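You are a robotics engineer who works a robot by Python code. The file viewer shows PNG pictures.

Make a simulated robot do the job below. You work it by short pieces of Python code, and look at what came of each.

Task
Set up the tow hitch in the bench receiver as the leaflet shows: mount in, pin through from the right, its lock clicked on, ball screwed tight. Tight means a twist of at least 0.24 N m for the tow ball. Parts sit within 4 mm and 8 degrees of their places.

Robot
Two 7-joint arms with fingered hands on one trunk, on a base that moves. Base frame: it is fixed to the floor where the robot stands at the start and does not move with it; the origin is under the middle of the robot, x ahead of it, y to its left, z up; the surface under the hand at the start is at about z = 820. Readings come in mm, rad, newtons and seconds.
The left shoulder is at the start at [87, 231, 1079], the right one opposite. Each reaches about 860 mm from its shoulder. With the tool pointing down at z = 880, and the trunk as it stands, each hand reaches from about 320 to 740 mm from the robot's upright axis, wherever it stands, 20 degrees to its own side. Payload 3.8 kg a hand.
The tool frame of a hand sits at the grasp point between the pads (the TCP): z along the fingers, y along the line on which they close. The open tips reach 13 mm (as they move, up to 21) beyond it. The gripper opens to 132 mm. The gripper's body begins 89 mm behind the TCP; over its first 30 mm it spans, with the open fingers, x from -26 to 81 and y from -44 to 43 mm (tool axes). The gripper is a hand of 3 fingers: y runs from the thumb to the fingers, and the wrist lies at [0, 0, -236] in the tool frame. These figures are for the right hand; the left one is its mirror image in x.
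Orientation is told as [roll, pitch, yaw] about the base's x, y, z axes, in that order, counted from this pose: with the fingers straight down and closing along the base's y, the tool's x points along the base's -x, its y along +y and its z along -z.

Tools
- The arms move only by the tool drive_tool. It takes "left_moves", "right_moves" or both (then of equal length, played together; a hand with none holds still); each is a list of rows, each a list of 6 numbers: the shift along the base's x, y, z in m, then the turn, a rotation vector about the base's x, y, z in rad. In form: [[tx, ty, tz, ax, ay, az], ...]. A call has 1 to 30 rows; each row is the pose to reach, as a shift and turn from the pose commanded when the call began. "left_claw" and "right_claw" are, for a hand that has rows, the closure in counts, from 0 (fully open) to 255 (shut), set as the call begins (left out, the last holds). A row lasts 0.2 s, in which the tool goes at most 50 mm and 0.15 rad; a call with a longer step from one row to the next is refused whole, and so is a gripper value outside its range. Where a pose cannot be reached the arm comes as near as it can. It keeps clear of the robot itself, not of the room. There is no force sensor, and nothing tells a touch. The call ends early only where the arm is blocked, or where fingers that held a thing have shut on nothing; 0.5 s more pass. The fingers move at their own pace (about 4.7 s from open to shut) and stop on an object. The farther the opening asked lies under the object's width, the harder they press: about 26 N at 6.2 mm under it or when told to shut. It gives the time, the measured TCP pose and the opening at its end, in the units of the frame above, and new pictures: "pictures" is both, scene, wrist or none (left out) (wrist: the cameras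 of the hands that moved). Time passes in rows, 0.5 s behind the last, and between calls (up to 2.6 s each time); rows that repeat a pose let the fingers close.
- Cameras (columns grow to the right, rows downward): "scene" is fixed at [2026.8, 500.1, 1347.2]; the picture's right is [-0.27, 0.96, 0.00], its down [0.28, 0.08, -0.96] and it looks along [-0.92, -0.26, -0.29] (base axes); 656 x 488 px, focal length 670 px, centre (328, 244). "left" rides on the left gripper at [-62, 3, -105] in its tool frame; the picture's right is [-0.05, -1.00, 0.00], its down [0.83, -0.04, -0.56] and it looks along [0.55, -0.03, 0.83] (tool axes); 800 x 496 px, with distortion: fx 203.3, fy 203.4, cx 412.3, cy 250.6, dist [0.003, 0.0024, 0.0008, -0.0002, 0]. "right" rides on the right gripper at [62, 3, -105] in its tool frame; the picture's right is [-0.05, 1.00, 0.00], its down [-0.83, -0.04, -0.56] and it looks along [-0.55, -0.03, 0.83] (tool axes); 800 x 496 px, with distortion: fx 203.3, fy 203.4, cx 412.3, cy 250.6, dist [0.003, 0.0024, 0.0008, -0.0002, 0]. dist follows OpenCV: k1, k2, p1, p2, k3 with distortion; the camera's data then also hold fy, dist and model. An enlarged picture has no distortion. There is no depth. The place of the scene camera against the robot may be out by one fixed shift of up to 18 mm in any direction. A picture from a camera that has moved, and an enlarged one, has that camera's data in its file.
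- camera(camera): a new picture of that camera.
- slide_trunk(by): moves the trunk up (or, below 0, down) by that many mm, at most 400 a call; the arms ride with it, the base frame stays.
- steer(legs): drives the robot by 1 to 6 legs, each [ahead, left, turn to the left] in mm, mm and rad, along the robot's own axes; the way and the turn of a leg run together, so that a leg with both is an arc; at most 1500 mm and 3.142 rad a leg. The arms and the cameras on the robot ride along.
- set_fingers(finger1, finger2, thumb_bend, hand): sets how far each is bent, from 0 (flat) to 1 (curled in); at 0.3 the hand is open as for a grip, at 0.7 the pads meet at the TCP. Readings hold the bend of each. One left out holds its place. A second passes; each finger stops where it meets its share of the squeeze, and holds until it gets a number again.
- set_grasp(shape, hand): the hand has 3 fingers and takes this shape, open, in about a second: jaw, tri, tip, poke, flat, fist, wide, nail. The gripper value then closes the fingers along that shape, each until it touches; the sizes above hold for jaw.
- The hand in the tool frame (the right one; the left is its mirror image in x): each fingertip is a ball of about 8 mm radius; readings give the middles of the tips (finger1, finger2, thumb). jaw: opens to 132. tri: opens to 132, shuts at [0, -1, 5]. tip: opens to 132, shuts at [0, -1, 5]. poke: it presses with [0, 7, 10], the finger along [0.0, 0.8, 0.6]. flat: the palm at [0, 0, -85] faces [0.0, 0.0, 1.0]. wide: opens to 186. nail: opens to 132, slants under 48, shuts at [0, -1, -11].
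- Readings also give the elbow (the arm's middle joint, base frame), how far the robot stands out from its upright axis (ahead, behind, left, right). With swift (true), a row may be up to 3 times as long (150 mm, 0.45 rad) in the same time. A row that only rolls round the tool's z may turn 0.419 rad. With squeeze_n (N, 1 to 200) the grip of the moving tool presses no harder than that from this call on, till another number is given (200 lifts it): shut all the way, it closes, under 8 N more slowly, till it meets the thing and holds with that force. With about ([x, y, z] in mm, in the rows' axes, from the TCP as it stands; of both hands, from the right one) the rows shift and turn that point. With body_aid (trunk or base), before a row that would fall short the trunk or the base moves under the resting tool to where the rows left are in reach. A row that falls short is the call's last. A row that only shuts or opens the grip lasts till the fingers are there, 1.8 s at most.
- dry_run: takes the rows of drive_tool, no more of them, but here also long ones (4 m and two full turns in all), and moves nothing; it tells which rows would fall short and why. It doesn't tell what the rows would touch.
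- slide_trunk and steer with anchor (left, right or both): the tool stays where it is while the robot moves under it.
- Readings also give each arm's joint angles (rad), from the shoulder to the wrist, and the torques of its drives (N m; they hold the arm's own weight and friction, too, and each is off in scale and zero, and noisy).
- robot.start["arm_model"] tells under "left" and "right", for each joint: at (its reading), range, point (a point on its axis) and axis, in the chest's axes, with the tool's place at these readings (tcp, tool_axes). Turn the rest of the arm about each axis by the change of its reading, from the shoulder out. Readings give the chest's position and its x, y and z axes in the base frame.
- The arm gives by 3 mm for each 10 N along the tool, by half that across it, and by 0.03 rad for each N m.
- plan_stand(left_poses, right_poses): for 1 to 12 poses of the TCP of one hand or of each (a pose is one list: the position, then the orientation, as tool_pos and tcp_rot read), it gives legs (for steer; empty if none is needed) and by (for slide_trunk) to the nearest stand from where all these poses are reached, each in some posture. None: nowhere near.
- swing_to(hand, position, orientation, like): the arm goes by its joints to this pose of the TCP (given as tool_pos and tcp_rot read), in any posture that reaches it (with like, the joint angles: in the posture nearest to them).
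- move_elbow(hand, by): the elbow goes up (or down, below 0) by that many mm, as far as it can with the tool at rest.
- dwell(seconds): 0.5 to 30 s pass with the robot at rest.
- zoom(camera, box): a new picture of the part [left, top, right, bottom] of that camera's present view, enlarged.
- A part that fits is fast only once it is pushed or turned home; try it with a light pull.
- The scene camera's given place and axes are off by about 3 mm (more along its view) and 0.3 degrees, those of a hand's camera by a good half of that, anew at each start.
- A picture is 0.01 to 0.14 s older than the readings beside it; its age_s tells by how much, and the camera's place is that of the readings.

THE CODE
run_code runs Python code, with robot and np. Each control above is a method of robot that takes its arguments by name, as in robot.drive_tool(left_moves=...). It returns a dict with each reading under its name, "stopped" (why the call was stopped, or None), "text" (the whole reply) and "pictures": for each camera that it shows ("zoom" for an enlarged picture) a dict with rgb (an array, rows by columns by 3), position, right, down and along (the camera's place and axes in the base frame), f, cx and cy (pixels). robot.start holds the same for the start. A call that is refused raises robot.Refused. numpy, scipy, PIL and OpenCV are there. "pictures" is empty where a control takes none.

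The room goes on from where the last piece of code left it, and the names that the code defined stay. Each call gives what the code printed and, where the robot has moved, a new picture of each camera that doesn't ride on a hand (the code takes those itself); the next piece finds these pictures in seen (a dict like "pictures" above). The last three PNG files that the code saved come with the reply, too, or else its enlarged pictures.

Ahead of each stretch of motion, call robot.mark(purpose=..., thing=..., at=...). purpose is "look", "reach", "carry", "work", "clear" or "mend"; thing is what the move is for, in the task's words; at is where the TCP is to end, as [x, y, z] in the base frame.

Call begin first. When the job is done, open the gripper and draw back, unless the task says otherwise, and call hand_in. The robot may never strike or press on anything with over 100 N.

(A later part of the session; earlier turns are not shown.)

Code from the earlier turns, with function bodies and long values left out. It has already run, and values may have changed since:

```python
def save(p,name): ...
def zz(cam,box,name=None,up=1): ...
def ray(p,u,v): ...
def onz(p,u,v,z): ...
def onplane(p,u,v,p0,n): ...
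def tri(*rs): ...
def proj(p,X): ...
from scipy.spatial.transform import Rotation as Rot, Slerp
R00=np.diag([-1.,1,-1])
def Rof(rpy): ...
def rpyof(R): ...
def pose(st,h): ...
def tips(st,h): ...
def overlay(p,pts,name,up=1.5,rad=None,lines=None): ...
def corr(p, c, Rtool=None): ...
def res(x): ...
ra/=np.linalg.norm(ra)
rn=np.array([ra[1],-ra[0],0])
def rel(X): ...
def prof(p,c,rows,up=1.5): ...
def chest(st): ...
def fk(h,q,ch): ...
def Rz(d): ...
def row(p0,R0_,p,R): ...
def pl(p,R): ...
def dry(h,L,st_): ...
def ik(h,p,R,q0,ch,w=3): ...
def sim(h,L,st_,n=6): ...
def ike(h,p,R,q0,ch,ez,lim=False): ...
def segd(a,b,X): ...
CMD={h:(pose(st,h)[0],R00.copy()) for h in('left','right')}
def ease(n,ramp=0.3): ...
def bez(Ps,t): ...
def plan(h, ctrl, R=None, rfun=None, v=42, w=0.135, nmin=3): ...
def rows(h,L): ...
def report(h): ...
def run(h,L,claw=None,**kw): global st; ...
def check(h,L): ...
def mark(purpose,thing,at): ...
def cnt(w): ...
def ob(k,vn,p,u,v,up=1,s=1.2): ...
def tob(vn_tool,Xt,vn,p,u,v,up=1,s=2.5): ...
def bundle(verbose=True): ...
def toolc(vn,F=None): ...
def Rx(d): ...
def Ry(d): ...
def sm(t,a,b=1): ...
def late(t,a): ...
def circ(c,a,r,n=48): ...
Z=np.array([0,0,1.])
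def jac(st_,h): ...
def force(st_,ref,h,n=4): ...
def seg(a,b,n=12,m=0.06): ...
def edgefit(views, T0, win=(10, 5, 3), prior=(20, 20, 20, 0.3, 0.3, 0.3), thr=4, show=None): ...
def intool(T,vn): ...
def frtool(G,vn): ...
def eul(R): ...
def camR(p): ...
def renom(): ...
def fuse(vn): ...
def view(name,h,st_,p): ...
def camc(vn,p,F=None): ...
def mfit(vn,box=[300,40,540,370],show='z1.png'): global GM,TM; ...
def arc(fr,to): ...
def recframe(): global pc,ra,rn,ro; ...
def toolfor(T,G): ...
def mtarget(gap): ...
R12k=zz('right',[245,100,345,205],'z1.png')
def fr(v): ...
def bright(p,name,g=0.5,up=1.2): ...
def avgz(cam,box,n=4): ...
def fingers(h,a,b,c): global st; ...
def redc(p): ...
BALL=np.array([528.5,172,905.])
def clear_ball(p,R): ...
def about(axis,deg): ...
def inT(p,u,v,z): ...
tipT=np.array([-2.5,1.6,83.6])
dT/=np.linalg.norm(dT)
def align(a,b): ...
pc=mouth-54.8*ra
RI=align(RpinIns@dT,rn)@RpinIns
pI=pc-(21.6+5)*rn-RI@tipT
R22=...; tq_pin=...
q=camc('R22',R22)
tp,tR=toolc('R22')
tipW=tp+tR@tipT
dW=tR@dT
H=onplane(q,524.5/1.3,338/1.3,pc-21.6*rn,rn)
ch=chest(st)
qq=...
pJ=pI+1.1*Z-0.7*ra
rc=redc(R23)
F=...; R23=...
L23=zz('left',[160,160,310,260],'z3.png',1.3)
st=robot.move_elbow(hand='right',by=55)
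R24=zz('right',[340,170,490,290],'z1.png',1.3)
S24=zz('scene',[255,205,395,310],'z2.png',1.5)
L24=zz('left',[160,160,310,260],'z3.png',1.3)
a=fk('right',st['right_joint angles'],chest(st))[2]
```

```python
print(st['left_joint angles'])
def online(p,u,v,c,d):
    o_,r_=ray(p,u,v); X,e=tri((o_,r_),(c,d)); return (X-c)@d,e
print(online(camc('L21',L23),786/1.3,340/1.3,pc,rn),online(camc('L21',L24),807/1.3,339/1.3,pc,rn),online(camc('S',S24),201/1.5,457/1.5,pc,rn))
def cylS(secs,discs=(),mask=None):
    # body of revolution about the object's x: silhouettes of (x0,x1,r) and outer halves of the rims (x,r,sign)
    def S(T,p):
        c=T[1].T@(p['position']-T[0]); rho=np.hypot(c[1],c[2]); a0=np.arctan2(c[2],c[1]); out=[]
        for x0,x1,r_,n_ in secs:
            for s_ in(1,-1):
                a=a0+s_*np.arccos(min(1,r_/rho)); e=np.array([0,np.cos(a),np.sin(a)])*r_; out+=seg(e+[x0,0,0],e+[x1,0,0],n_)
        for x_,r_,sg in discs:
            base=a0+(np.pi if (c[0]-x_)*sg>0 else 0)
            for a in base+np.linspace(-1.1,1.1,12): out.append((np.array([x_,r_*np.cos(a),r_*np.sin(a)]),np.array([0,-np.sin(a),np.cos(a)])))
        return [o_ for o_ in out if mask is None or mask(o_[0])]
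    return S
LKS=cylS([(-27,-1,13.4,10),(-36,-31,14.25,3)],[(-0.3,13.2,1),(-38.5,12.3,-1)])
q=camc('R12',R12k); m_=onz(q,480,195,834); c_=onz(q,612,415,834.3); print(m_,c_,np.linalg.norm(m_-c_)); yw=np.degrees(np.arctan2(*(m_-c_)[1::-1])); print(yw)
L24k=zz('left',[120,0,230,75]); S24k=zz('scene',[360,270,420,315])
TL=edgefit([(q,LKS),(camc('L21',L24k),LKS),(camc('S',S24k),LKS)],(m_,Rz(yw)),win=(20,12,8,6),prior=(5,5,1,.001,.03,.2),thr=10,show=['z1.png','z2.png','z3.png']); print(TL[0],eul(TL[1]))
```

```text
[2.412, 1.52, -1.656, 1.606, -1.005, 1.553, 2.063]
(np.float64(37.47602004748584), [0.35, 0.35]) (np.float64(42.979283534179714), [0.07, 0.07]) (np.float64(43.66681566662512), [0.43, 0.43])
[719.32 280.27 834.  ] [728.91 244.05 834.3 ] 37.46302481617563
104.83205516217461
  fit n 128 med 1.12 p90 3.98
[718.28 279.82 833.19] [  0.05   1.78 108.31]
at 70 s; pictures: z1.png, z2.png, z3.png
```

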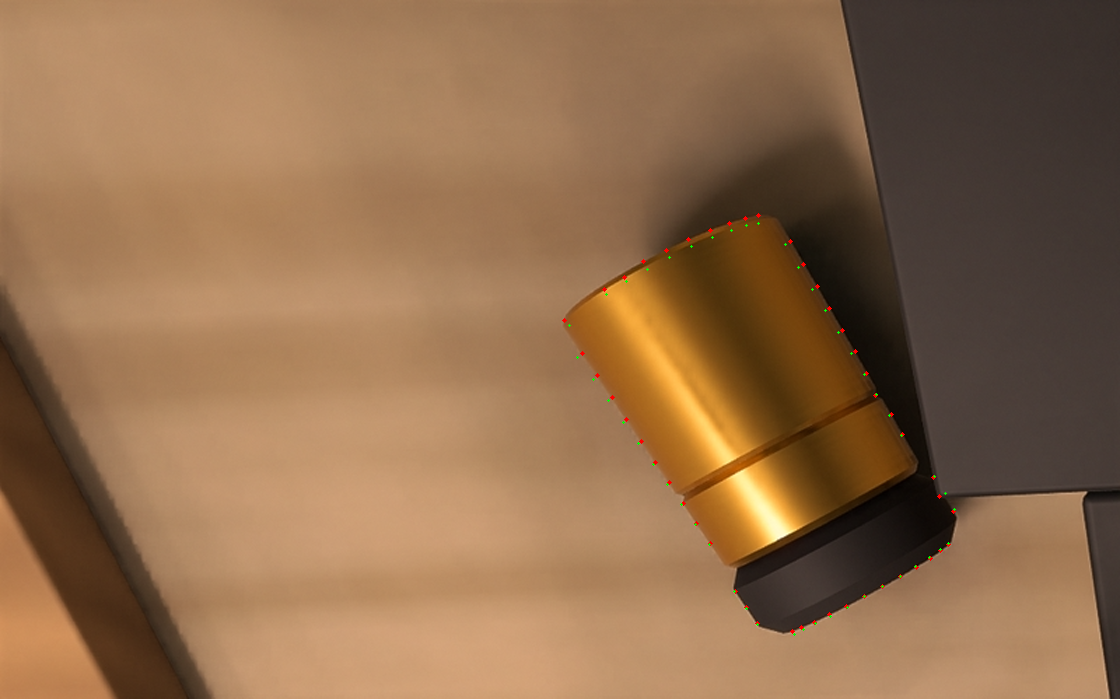

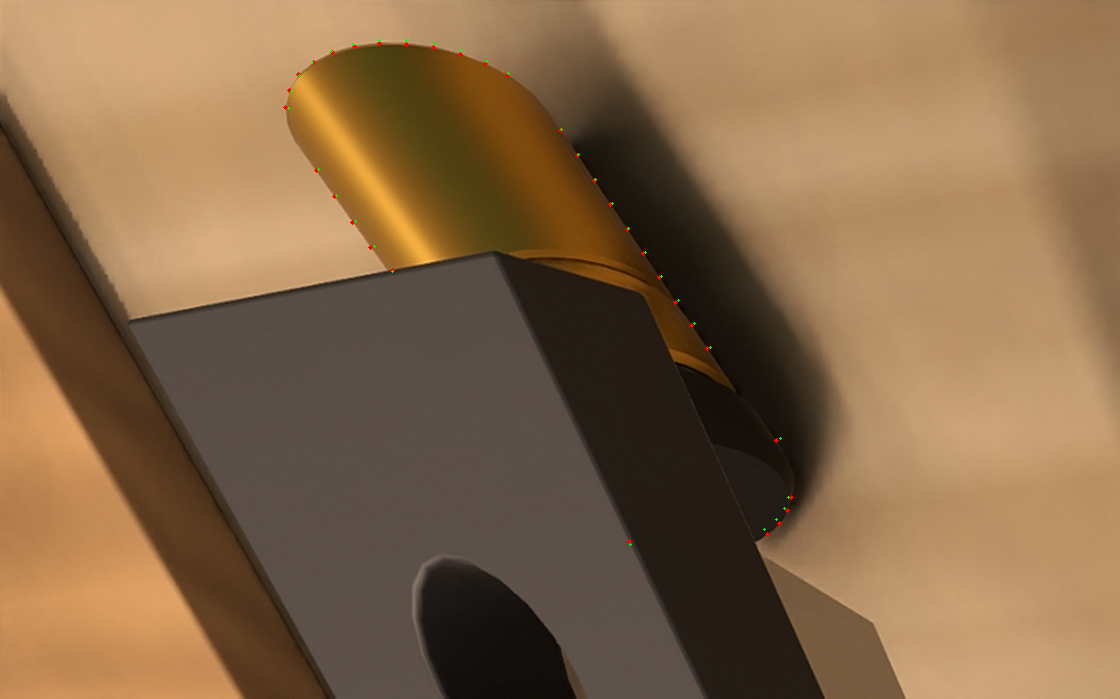

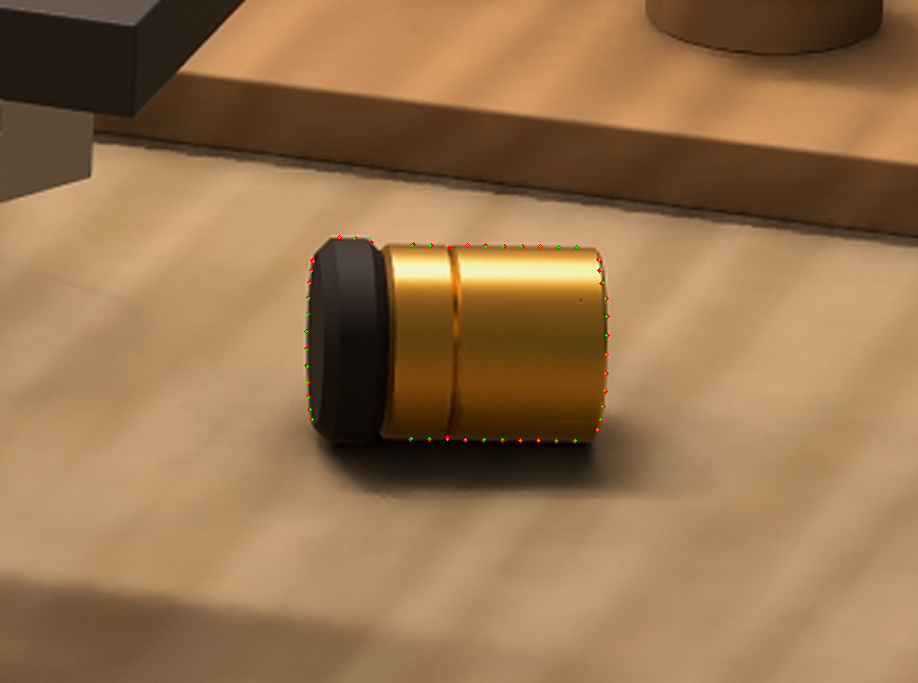

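```python
CMD['left']=toolc('L21')
lx=TL[1][:,0].copy(); RK=Rz(108.3-180)@R00
gK=TL[0]+np.array([0,0.2,0])-21.3*lx; gK[2]=838.4
L=plan('left',[[800,250,1020],gK+150*Z,gK+48*Z],RK,v=40); c=check('left',L+[(gK,RK)]); print(len(L),c); print(np.array([x[0] for x in L]))
if c.startswith('every'):
    mark('mend','lock',gK); run('left',L,claw=cnt(50),squeeze_n=200)
    L25=zz('left',[330,160,500,290]); view('L25','left',st,L25)
    T25=edgefit([(camc('L25',L25),LKS)],TL,win=(20,12,8,5),prior=(5,5,.05,.001,.003,.2),thr=10,show=['z1.png']); print(T25[0],eul(T25[1])); G=intool(T25,'L25'); print(G[0]+G[1]@[-21.3,0,0],G[1][:,0]*57.3)
    print(st['right_elbow'],st['right_tool_pos'],redc(zz('right',[340,170,490,290])))
```

```text
22 every row is in reach
left fingertips at the last pose, as now bent (base frame): [[731.0, 250.0, 834.0], [724.0, 273.0, 833.0], [719.0, 258.0, 836.0]]
[[1028.     89.41 1007.17]
 [1004.87  105.45 1008.25]
 [ 973.72  126.57 1009.24]
 [ 943.59  146.42 1009.57]
 [ 915.73  164.2  1009.15]
 [ 890.07  180.03 1007.98]
 [ 866.56  194.02 1006.02]
 [ 845.13  206.27 1003.26]
 [ 825.7   216.92  999.68]
 [ 808.22  226.05  995.27]
 [ 792.61  233.81  989.99]
 [ 778.81  240.28  983.83]
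 [ 766.75  245.59  976.78]
 [ 756.37  249.85  968.81]
 [ 747.59  253.18  959.9 ]
 [ 740.36  255.68  950.04]
 [ 734.6   257.48  939.2 ]
 [ 730.25  258.67  927.36]
 [ 727.24  259.38  914.5 ]
 [ 725.54  259.72  901.1 ]
 [ 725.01  259.8   890.58]
 [ 724.97  259.81  886.4 ]]
left t 75.1 stop None pos [724.1 260.2 886.6] err [-0.87  0.39  0.2 ] roterr [-0.05  0.16 -0.32] w 49.8 
  q [2.279, 0.674, -1.428, 1.97, -1.333, 1.428, 0.602] tq [13.03, 5.41, 5.37, -0.81, 0.03, -0.15, 0.09] elbow [1018.2, 206.6, 1155.6] 
  tips [[-12.5, 33.0, 6.4], [12.1, 32.3, 5.6], [0.5, -33.8, 3.4]] chest [790.1, 583.2, 1057.6]
  fit n 50 med 0.62 p90 1.13
[718.74 280.95 833.18] [ -0.     1.91 106.54]
[-0.21  0.21 52.64] [57.25  1.44  1.94]
[352.3, 352.6, 904.4] [732.7, 66.3, 895.2] (array([326., 487.]), np.float64(401.0))
at 75 s; pictures: scene, z1.png
```

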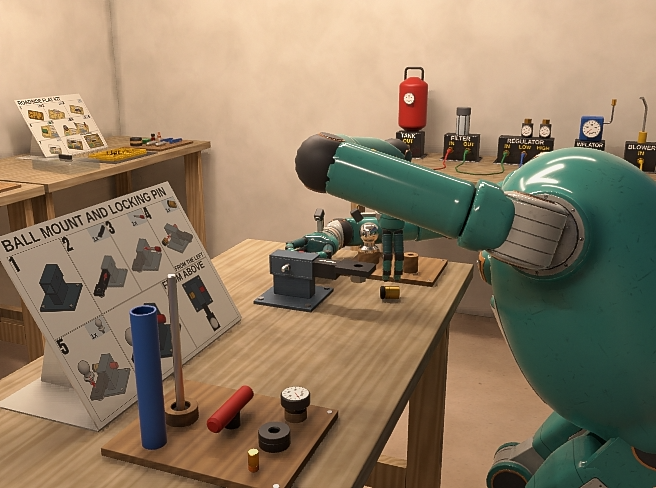

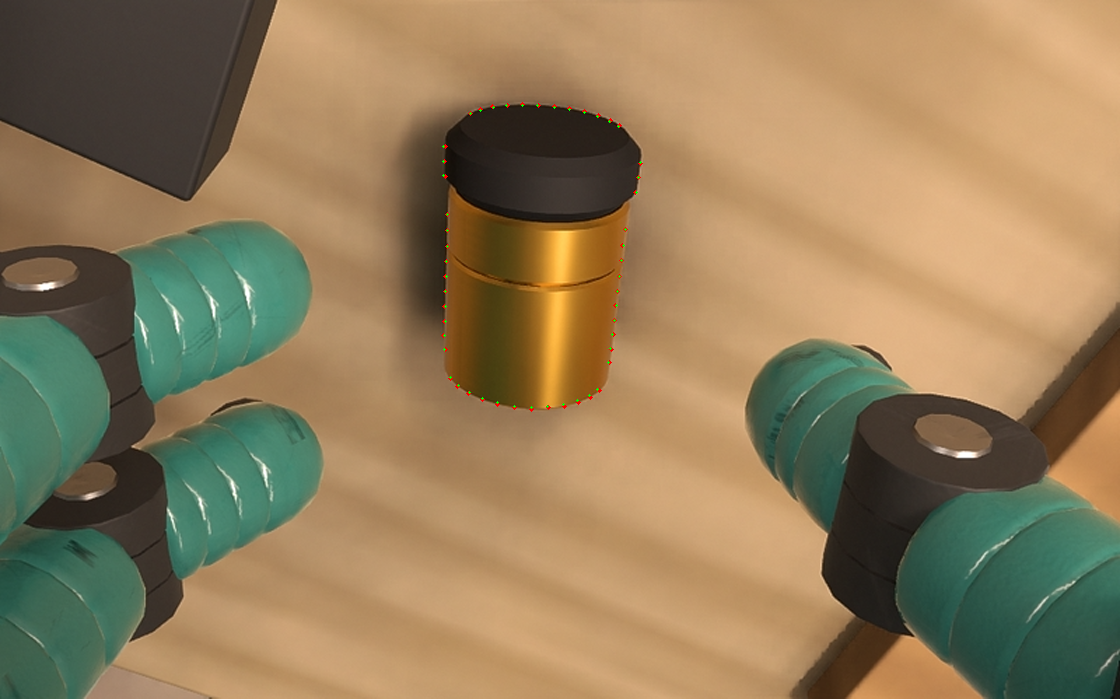

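```python
RK=Rz(-1.2)@RK; gK=CMD['left'][0]-48.3*Z
mark('mend','lock',gK)
run('left',plan('left',[gK],RK,v=15),claw=cnt(37))
def lfit(vn,T0,show='z1.png',scene=None,prior=(3,3,1,.001,.02,.1),S=None):
    global GL,TLk
    p=zz('left',[340,170,490,290]); view(vn,'left',st,p)
    if T0 is None: T0=frtool(GL,vn)
    vs=[(camc(vn,p),S or LKS)]
    if scene: vs.append((camc('S',zz('scene',scene)),LKS))
    TLk=edgefit(vs,T0,win=(16,10,6,4),prior=prior,thr=10,show=[show,'z2.png']); GL=intool(TLk,vn)
    print(vn,TLk[0],eul(TLk[1]),'in tool',GL[0]+GL[1]@[-21.3,0,0],GL[1][:,0]*57.3); return p
L26=lfit('L26',T25,scene=[360,265,425,315])
g=GL[0]+GL[1]@[-21.3,0,0]
if abs(g[0])<1.5 and abs(g[1])<2 and 3<g[2]<5.6:
    fingers('left',0.640,0.645,0.645)
    L27=lfit('L27',None,show='z3.png',scene=[360,265,425,315])
```

```text
left t 76.6 stop None pos [724.7 258.7 838.3] err [-0.27 -1.11  0.2 ] roterr [ 0.08  0.14 -0.27] w 36.5 
  q [2.218, 0.646, -1.504, 1.983, -1.429, 1.356, 0.602] tq [13.04, 4.84, 5.23, -0.43, 0.01, -0.11, 0.14] elbow [1014.9, 199.4, 1133.6] 
  tips [[-12.4, 26.0, 5.2], [11.6, 26.6, 5.3], [0.3, -27.2, 4.9]] chest [790.0, 583.2, 1057.1]
  fit n 68 med 0.73 p90 2.16
L26 [718.45 280.09 834.08] [  0.03   2.67 107.37] in tool [0.11 0.08 3.39] [57.23 -0.5   2.77]
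left t 77.9 stop None pos [724.6 258.6 838. ] err [-0.37 -1.21 -0.1 ] roterr [-0.03  0.11 -0.27] w 25.7 
  q [2.218, 0.646, -1.504, 1.983, -1.431, 1.356, 0.602] tq [12.78, 4.17, 5.35, -0.86, 0.01, -0.17, 0.12] elbow [1009.1, 198.3, 1136.2] 
  tips [[-11.8, 17.5, 5.3], [12.0, 18.3, 5.0], [-0.8, -21.0, 4.7]] chest [789.2, 583.4, 1058.0]
[0.64, 0.64, 0.63] []
  fit n 74 med 0.95 p90 3.35
L27 [717.1  280.06 833.33] [ -0.05   2.36 105.49] in tool [ 0.61 -1.79  3.92] [57.23  1.39  2.39]
at 78 s; pictures: scene, z1.png, z3.png, z2.png
```

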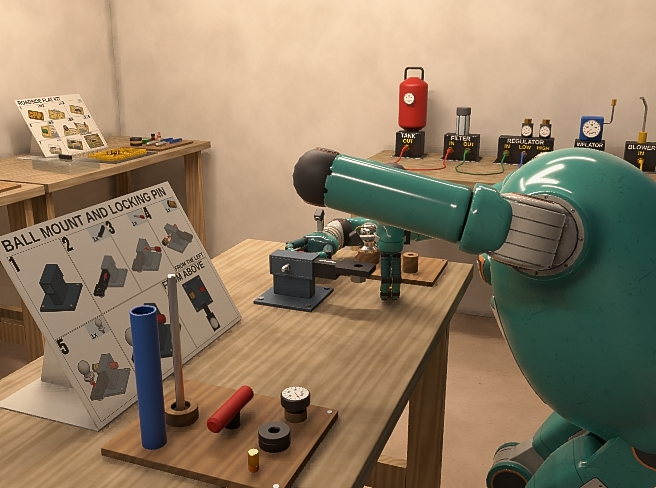

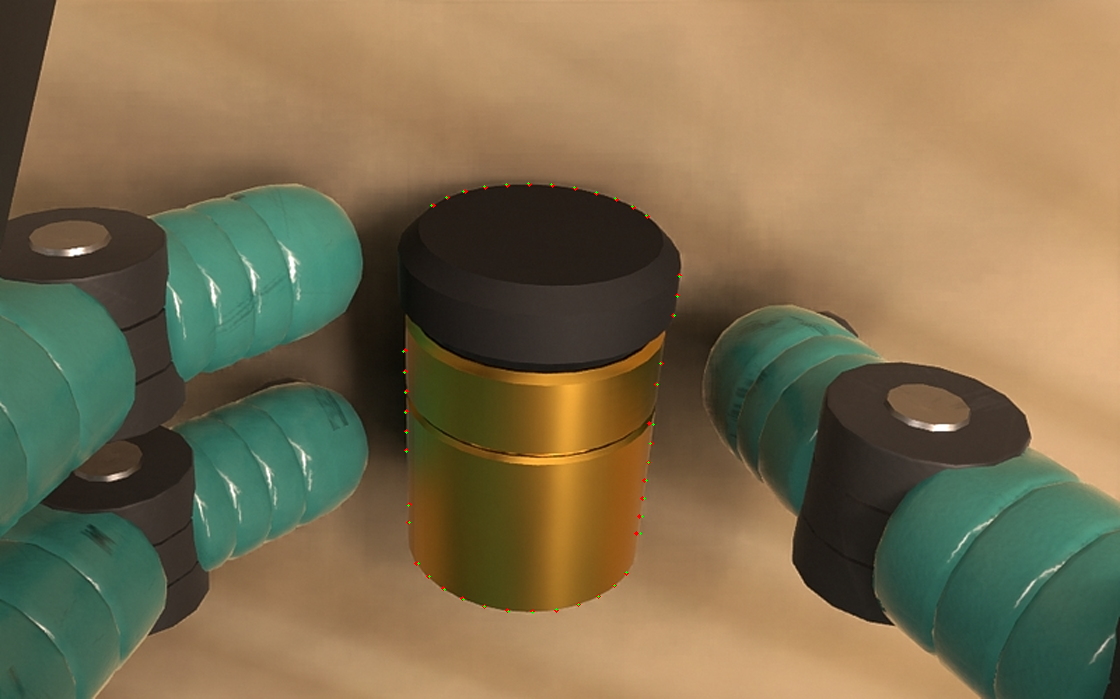

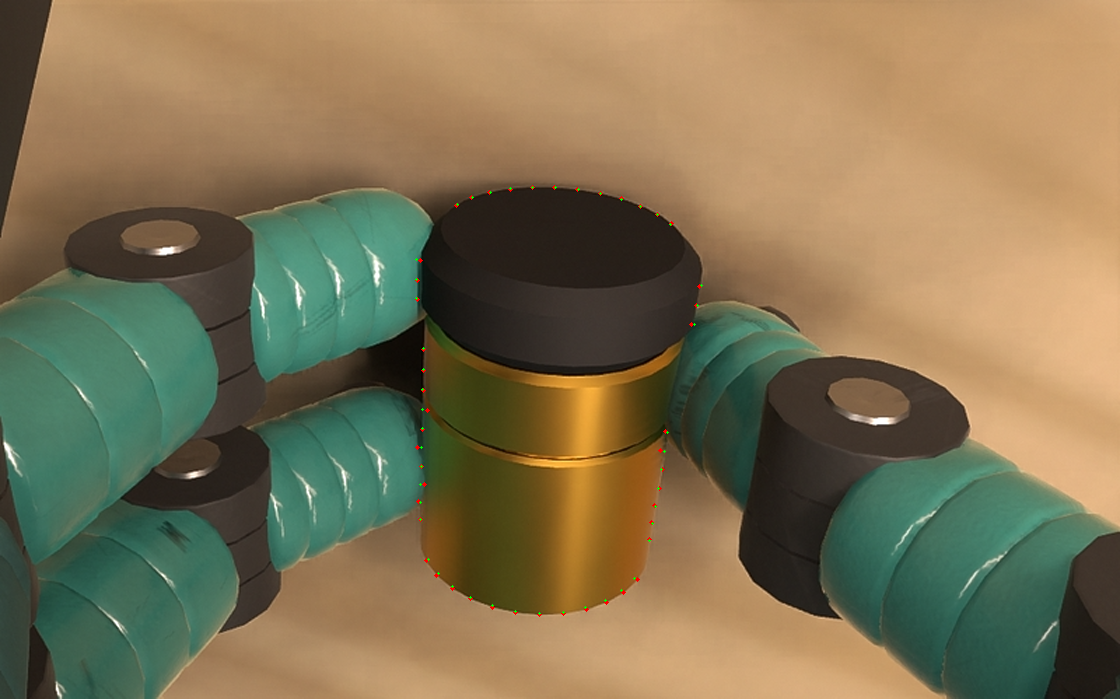

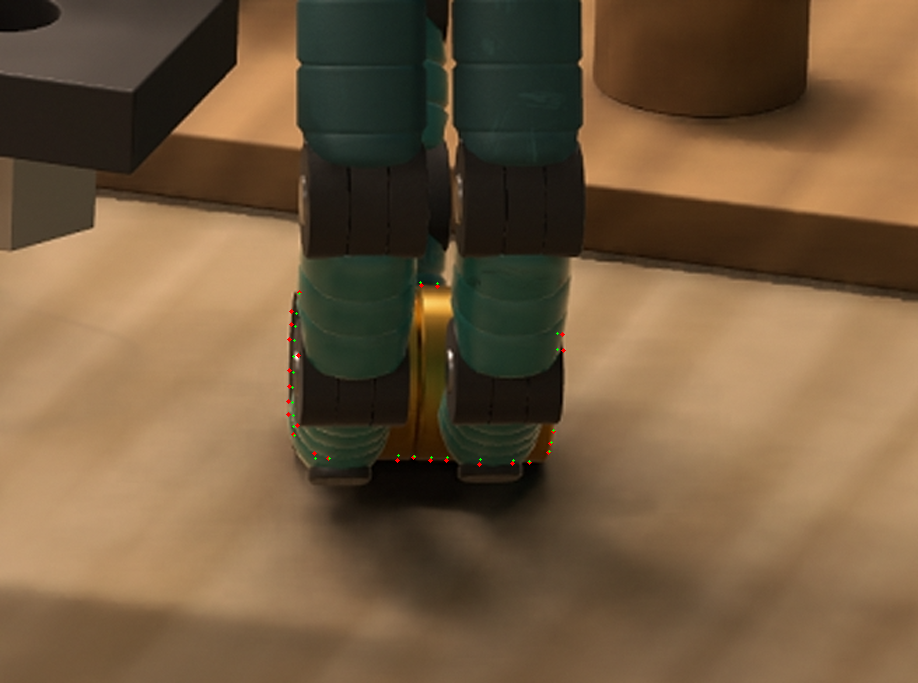

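```python
L27=lfit('L27',None,prior=(3,3,3,.001,.05,.1)); G27=GL
mark('carry','lock',pc+70*rn+4*Z)
run('left',plan('left',[gK+22*Z],v=8))
L28=lfit('L28',None,prior=(3,3,3,.001,.05,.1))
```

```text
fit n 49 med 0.4 p90 2.0
L27 [717.13 279.91 834.24] [ -0.05   0.18 105.45] in tool [ 0.44 -1.82  3.82] [57.28  1.42  0.22]
left t 78.9 stop None pos [724.9 259.9 860.2] err [-0.07  0.09  0.1 ] roterr [-0.03  0.11 -0.27] w 25.7 
  q [2.248, 0.66, -1.471, 1.979, -1.384, 1.388, 0.593] tq [13.48, 5.28, 5.69, -1.11, 0.11, 0.0, 0.07] elbow [1015.6, 200.2, 1142.8] 
  tips [[-11.8, 17.5, 5.3], [12.0, 18.3, 5.0], [-0.8, -21.0, 4.7]] chest [789.2, 583.4, 1058.0]
  fit n 48 med 0.26 p90 1.98
L28 [717.   280.74 856.61] [  0.05  -0.49 105.41] in tool [ 0.45 -1.9   3.73] [57.28  1.45 -0.5 ]
at 79 s; pictures: scene, z1.png
```

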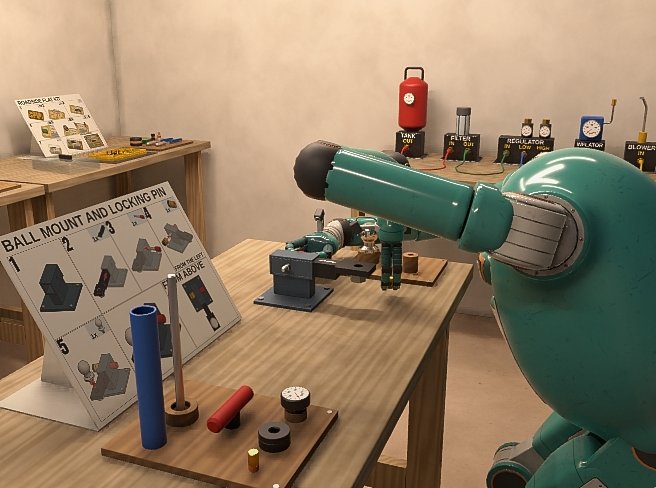

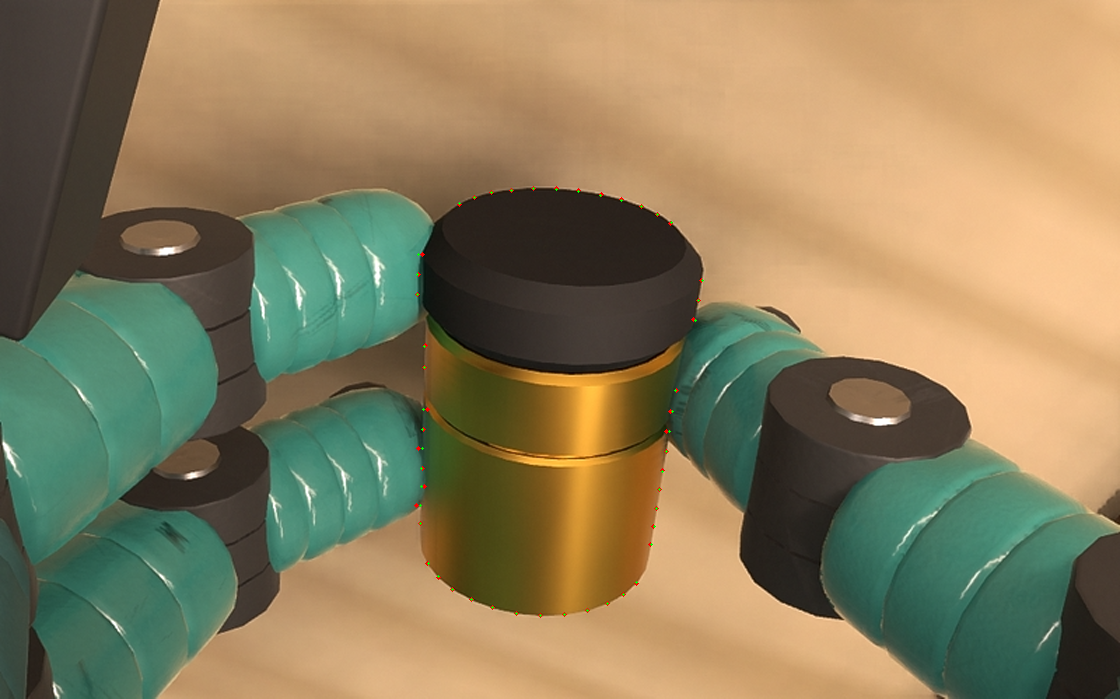

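```python
mT=np.array([21.8,-1.35,4.3]); kT=np.array([1,0.025,0.025]); kT/=np.linalg.norm(kT)
Rb=Rz(-5.25)@R00; RN=align(Rb@kT,-rn)@Rb
pN=pc+49*rn-RN@mT
p0_,R0_=CMD['left']; rv=Rot.from_matrix(RN@R0_.T).as_rotvec()
L=plan('left',[p0_+110*Z,p0_+[0,0,120],pN+[50,150,80],pN+25*rn+15*Z,pN],rfun=lambda t:Rot.from_rotvec(rv*sm(t,.15,.95)).as_matrix()@R0_,v=26,w=0.12)
c=check('left',L+[(pN-30*rn,RN)]); print(len(L),c); print(np.array([x[0] for x in L]))
```

```text
17 every row is in reach
left fingertips at the last pose, as now bent (base frame): [[825.0, 77.0, 893.0], [801.0, 78.0, 894.0], [811.0, 38.0, 893.0]]
[[724.98 259.81 867.02]
 [725.16 259.74 885.04]
 [726.81 259.12 909.4 ]
 [733.25 256.31 933.57]
 [748.25 248.37 951.86]
 [765.63 237.21 959.78]
 [781.82 224.83 962.28]
 [797.14 211.05 961.95]
 [811.51 195.74 959.59]
 [824.76 178.78 955.54]
 [836.61 159.93 949.87]
 [846.61 138.84 942.44]
 [853.65 116.31 933.45]
 [856.71  93.46 923.13]
 [854.7   71.98 911.78]
 [847.95  58.57 902.11]
 [842.85  56.51 898.15]]
at 79 s; pictures: scene
```

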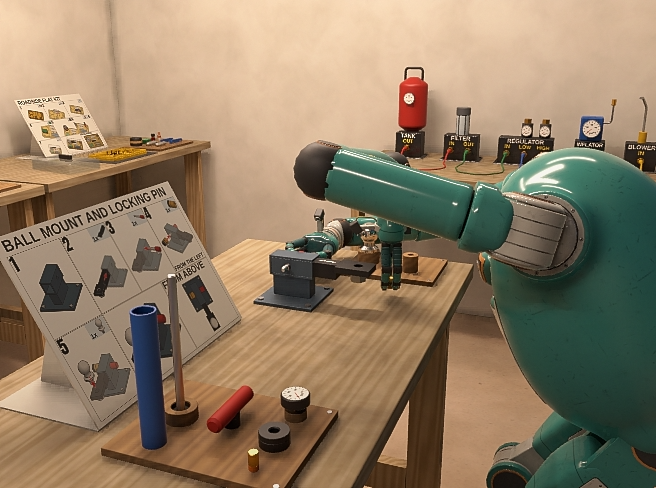

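```python
mark('carry','lock',pN); run('left',L); tq_l=np.array(st['left_joint torques']); tq_r=np.array(st['right_joint torques'])
L29=lfit('L29',None,prior=(3,3,3,.001,.05,.1))
L29b=zz('left',[350,225,480,310],'z2.png',1.3)
S29=zz('scene',[250,235,320,295],'z3.png',1.5)
```

```text
left t 82.8 stop None pos [843.2  57.2 898.5] err [0.35 0.69 0.35] roterr [-0.19  0.07 -0.19] w 25.7 
  q [2.225, 0.934, -1.548, 1.501, -1.283, 1.457, 1.035] tq [15.92, 5.48, 5.71, -1.03, 0.06, -0.17, 0.14] elbow [1103.7, 214.7, 1155.0] 
  tips [[-11.8, 17.5, 5.3], [12.0, 18.3, 5.0], [-0.8, -21.0, 4.7]] chest [791.0, 583.6, 1059.5]
  fit n 50 med 0.38 p90 2.71
L29 [821.67  56.67 895.26] [  0.03  -2.41 174.61] in tool [ 0.42 -1.99  3.69] [57.28  1.39 -0.92]
at 83 s; pictures: scene, z1.png, z2.png, z3.png
```

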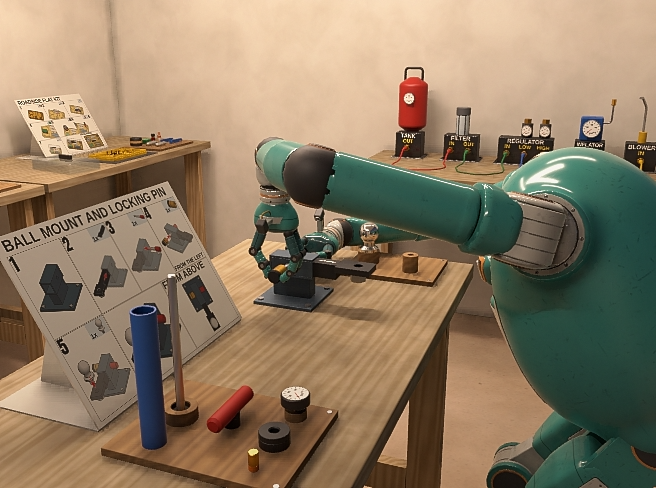

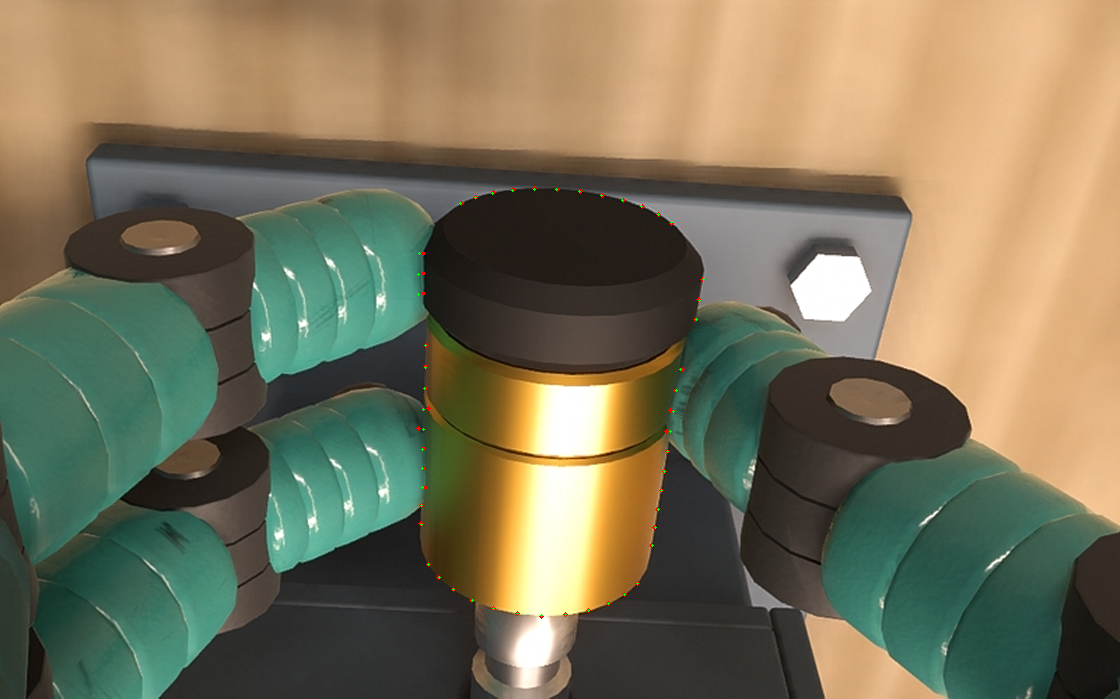

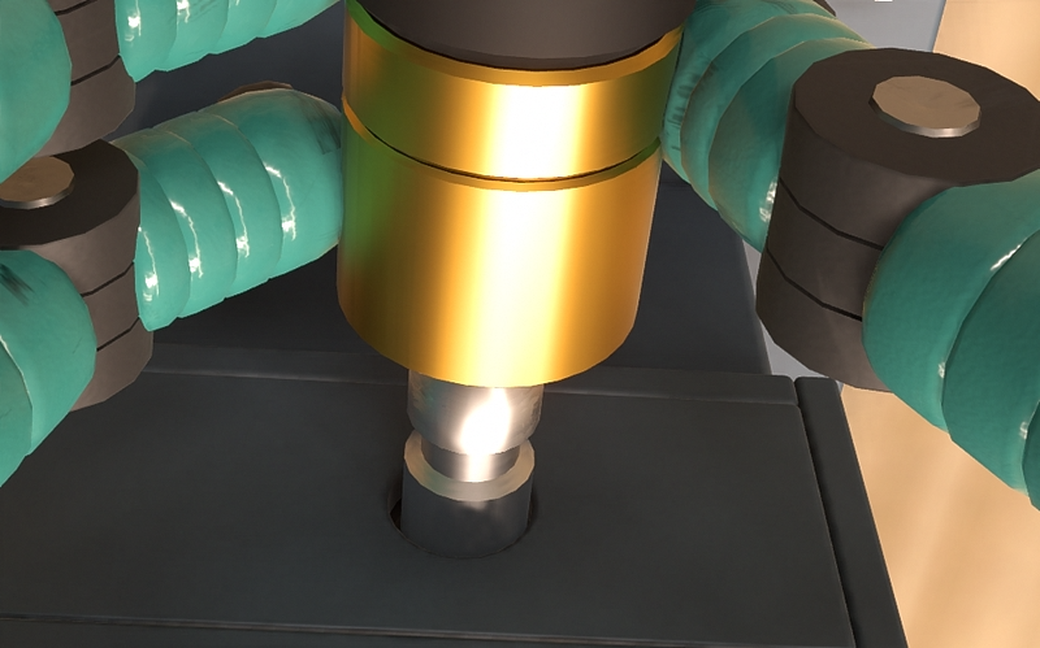

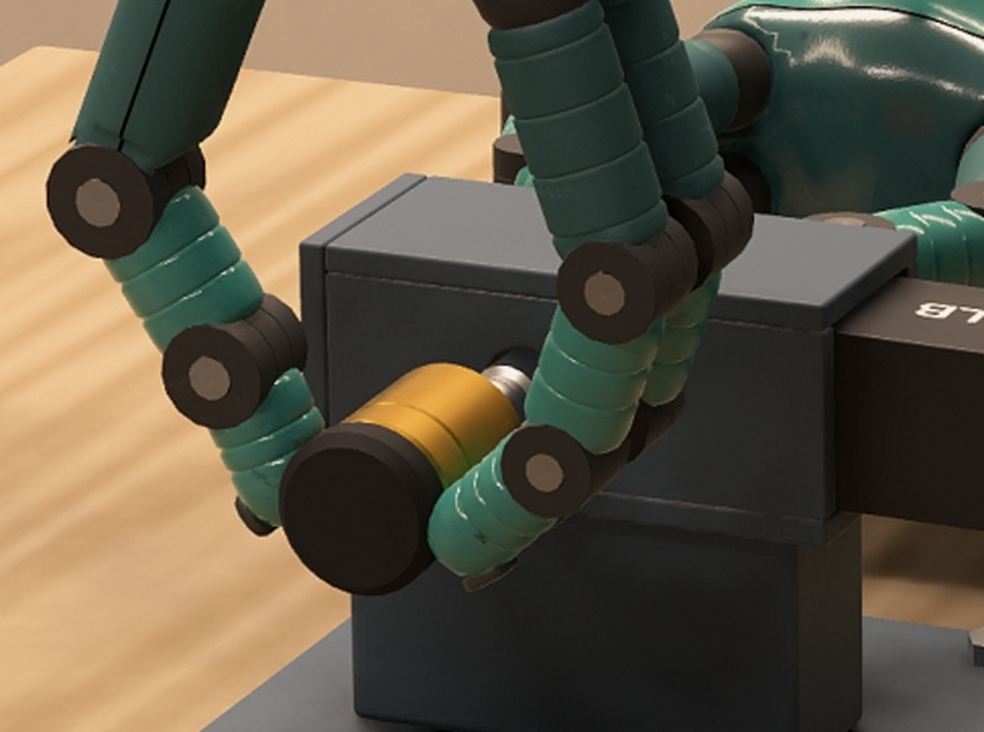

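```python
q=camc('L29',L29b)
print('pin groove',rel(onz(q,470/1.3,463/1.3,894.4)),'pin knob',rel(onz(q,475/1.3,405/1.3,894.4)),'mouth',rel(onz(q,488/1.3,302/1.3,894.6)),'fit',rel(TLk[0]))
qs=camc('S',S29)
T2=edgefit([(camc('L29',L29),LKS),(qs,cylS([(-27,-1,13.4,10)],[(-0.3,13.2,1),(-36.7,14.25,-1)]))],TLk,win=(10,6,4),prior=(3,3,3,.001,.05,.1),thr=10,show=['z1.png','z2.png']); print(rel(T2[0]),fr(T2[1][:,0])*57.3)
print('cap',rel(onplane(qs,350/1.5,519/1.5,TLk[0]+38.5*rn,rn)),'pin tip in scene',rel(onplane(camc('S',S24),201/1.5,457/1.5,pc+43.3*rn,rn)))
```

```text
pin groove [-54.55  27.59 894.4 ] pin knob [-54.53  35.32 894.4 ] mouth [-54.86  48.18 894.6 ] fit [-54.68  49.75 895.26]
  fit n 80 med 0.27 p90 1.83
[-54.67  49.67 895.03] [  0.26 -57.27   1.94]
cap [-55.18  88.25 893.37] pin tip in scene [-54.43  43.3  893.59]
at 83 s; pictures: z1.png, z2.png
```

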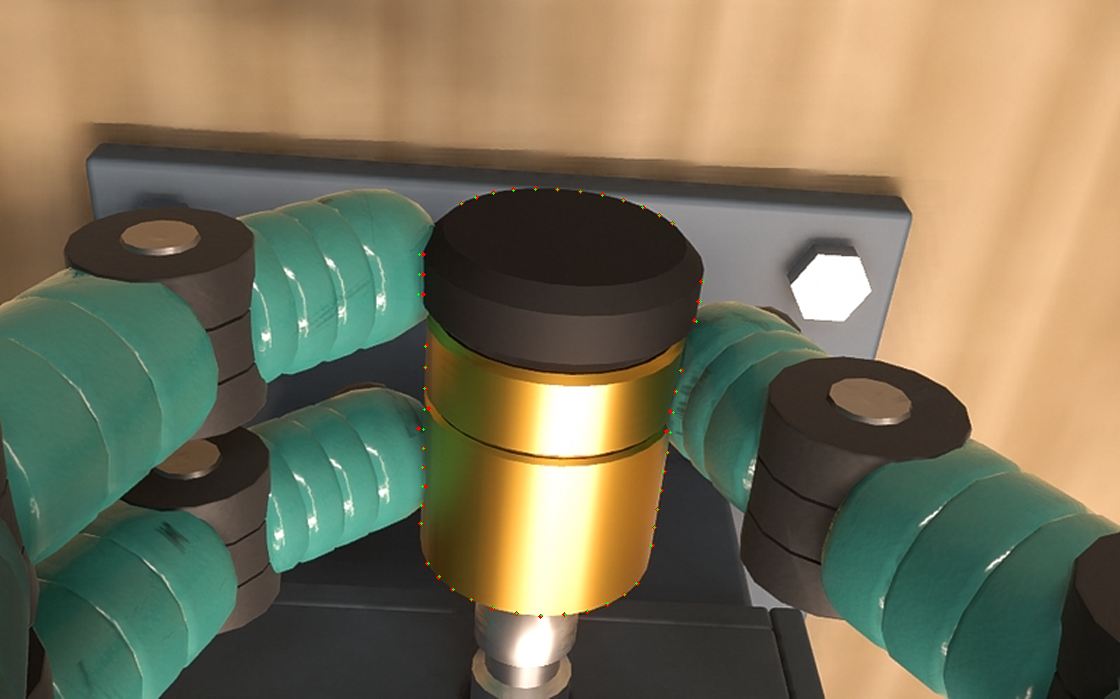

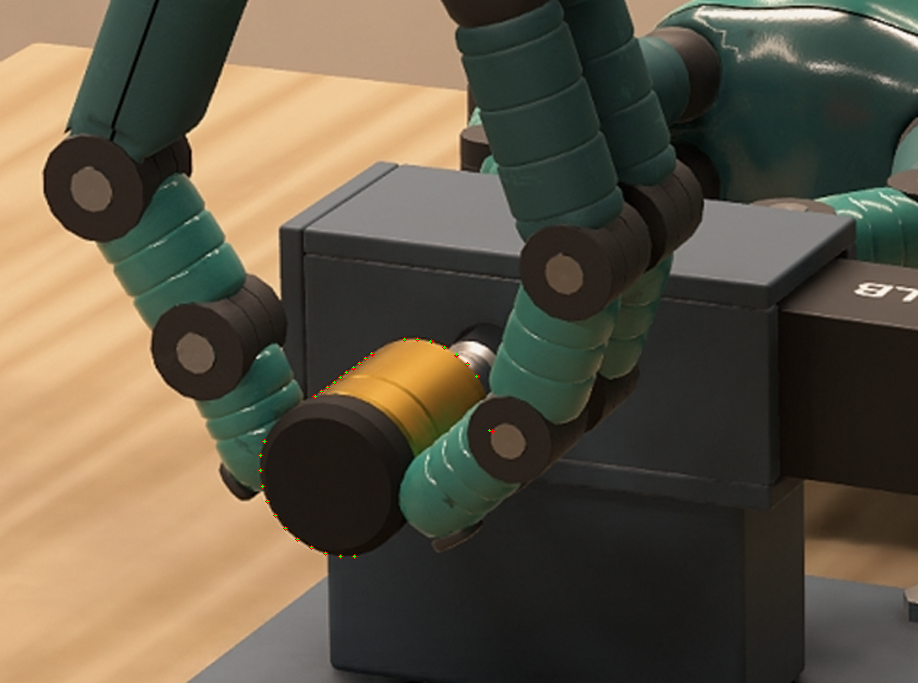

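```python
RN=about(ra,-1.1)@RN; print(fr(RN@GL[1][:,0])*57.3)
pO=pN-0.5*Z+0.2*ra
def state(vn):
    p=lfit(vn,None,prior=(3,3,3,.001,.05,.1)); print('mouth',rel(TLk[0]),'F left',fr(force(st,tq_l,'left')),'F right',fr(force(st,tq_r,'right')),'dq6',np.array(st['left_joint torques'])[4:]-tq_l[4:],'right pos',rel(np.array(st['right_tool_pos'])),redc(zz('right',[340,170,490,290])))
    zz('left',[350,215,480,300],'z2.png',1.3); zz('scene',[250,235,320,295],'z3.png',1.5)
mark('work','lock',pO-28*rn)
run('left',[(pO-d*rn,RN) for d in(1,4,7,10,13,16,19)])
state('L30')
```

```text
[ -0.04 -57.29   1.25]
left t 84.5 stop None pos [822.6  59.1 898. ] err [-1.35  0.66  0.35] roterr [-0.27  0.09 -0.25] w 25.7 
  q [2.238, 0.873, -1.552, 1.47, -1.29, 1.47, 1.066] tq [16.1, 4.42, 5.67, -1.37, 0.12, 0.02, 0.11] elbow [1085.0, 211.5, 1157.6] 
  tips [[-11.8, 17.5, 5.3], [12.0, 18.3, 5.0], [-0.8, -21.0, 4.7]] chest [790.9, 583.5, 1059.4]
  fit n 50 med 0.31 p90 2.94
L30 [801.58  58.8  894.9 ] [  0.15  -1.27 174.57] in tool [ 0.41 -1.98  3.66] [57.28  1.35 -0.79]
mouth [-54.39  29.55 894.9 ] F left [0.42 1.39 0.61] F right [-0.84  1.85 -0.87] dq6 [ 0.06  0.19 -0.03] right pos [-53.23 -39.82 895.1 ] (array([325., 487.]), np.float64(400.0))
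at 84 s; pictures: scene, z1.png, z2.png, z3.png
```

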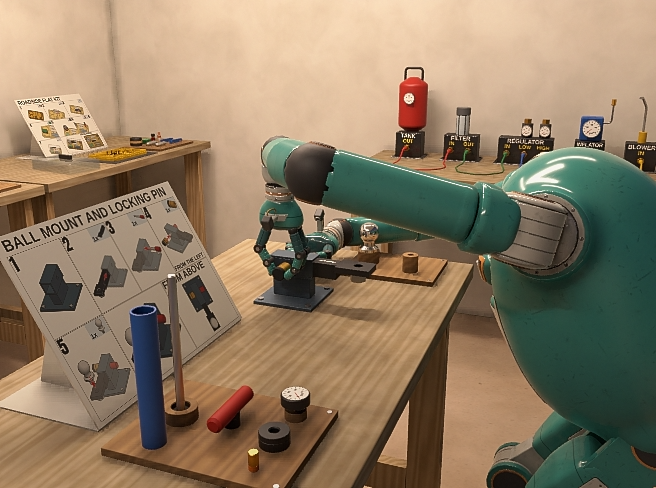

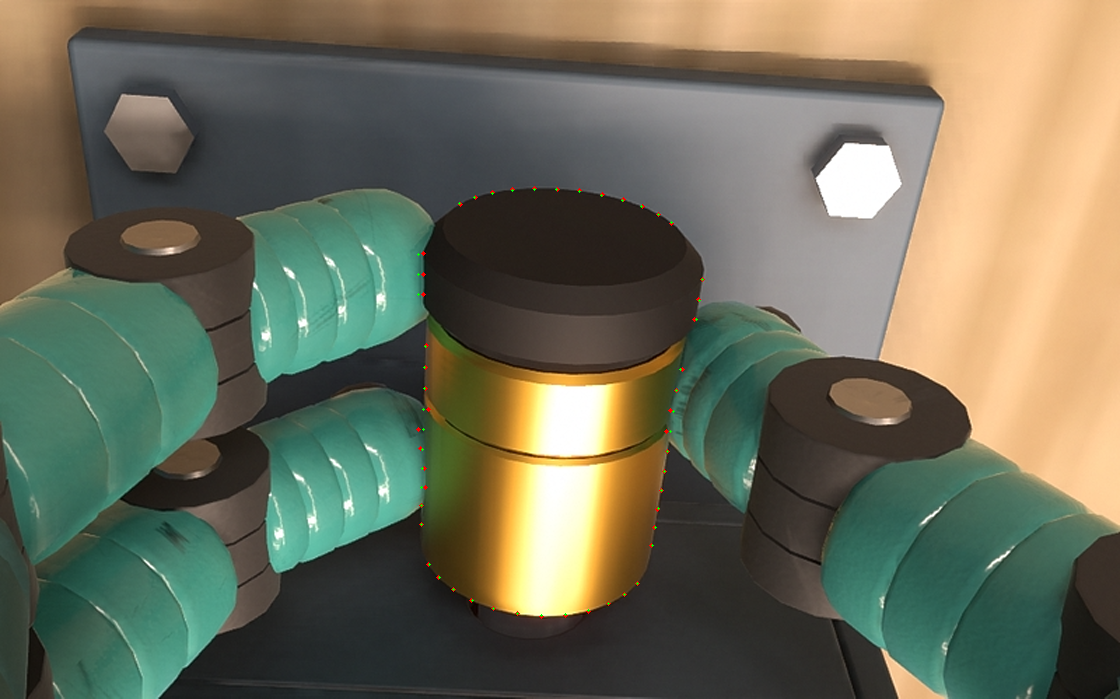

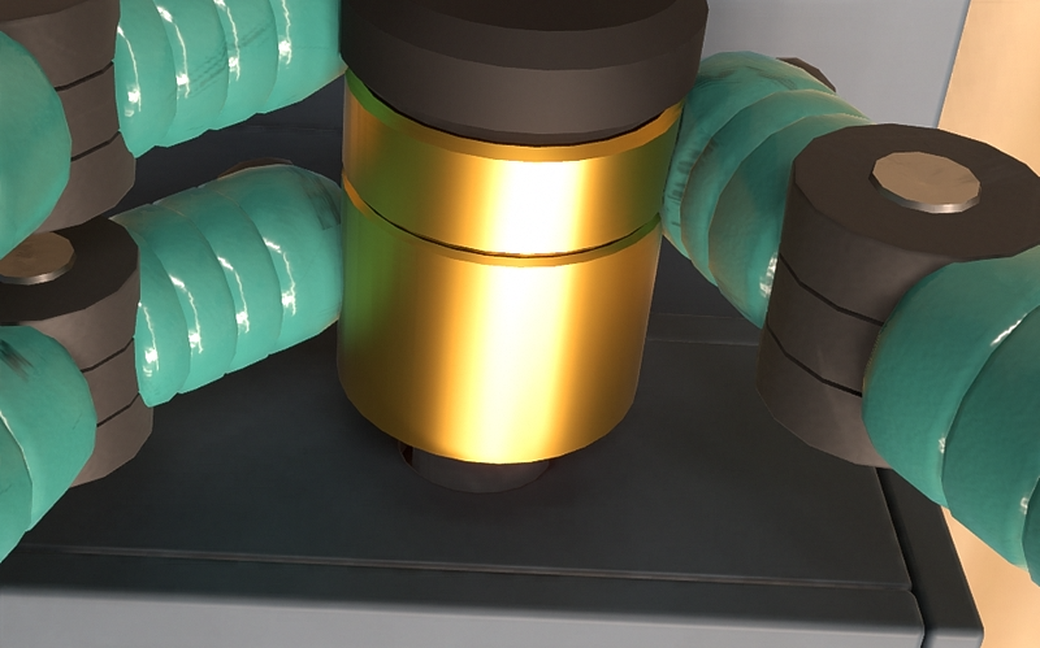

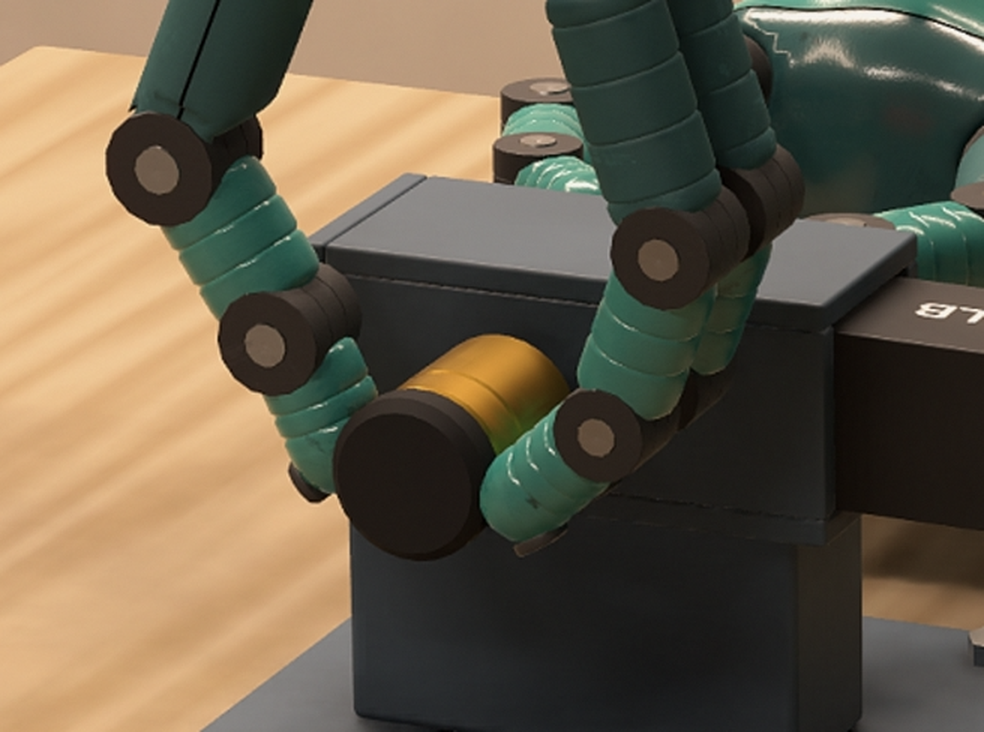

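```python
run('left',[(pO-d*rn-0.3*Z,RN) for d in(21,23,25,27,28)])
state('L31')
```

```text
left t 85.8 stop None pos [816.8  59.5 897.5] err [1.81 0.23 0.15] roterr [-0.22  0.03 -0.14] w 25.7 
  q [2.239, 0.852, -1.55, 1.454, -1.29, 1.471, 1.073] tq [16.16, 2.59, 6.27, -0.99, 0.36, -1.13, 0.12] elbow [1077.9, 209.6, 1152.7] 
  tips [[-11.8, 17.5, 5.3], [12.0, 18.3, 5.0], [-0.3, -20.8, 3.9]] chest [791.1, 583.7, 1059.5]
  fit n 49 med 0.28 p90 2.62
L31 [795.39  59.19 894.71] [  0.1  -2.  174.8] in tool [-0.09 -1.88  3.33] [57.26  1.24 -1.66]
mouth [-54.57  23.35 894.71] F left [1.67 5.8  2.33] F right [-1.22 -1.43 -0.57] dq6 [ 0.3  -0.96 -0.02] right pos [-53.49 -42.61 895.5 ] (array([325., 487.]), np.float64(402.0))
at 86 s; pictures: scene, z1.png, z2.png, z3.png
```

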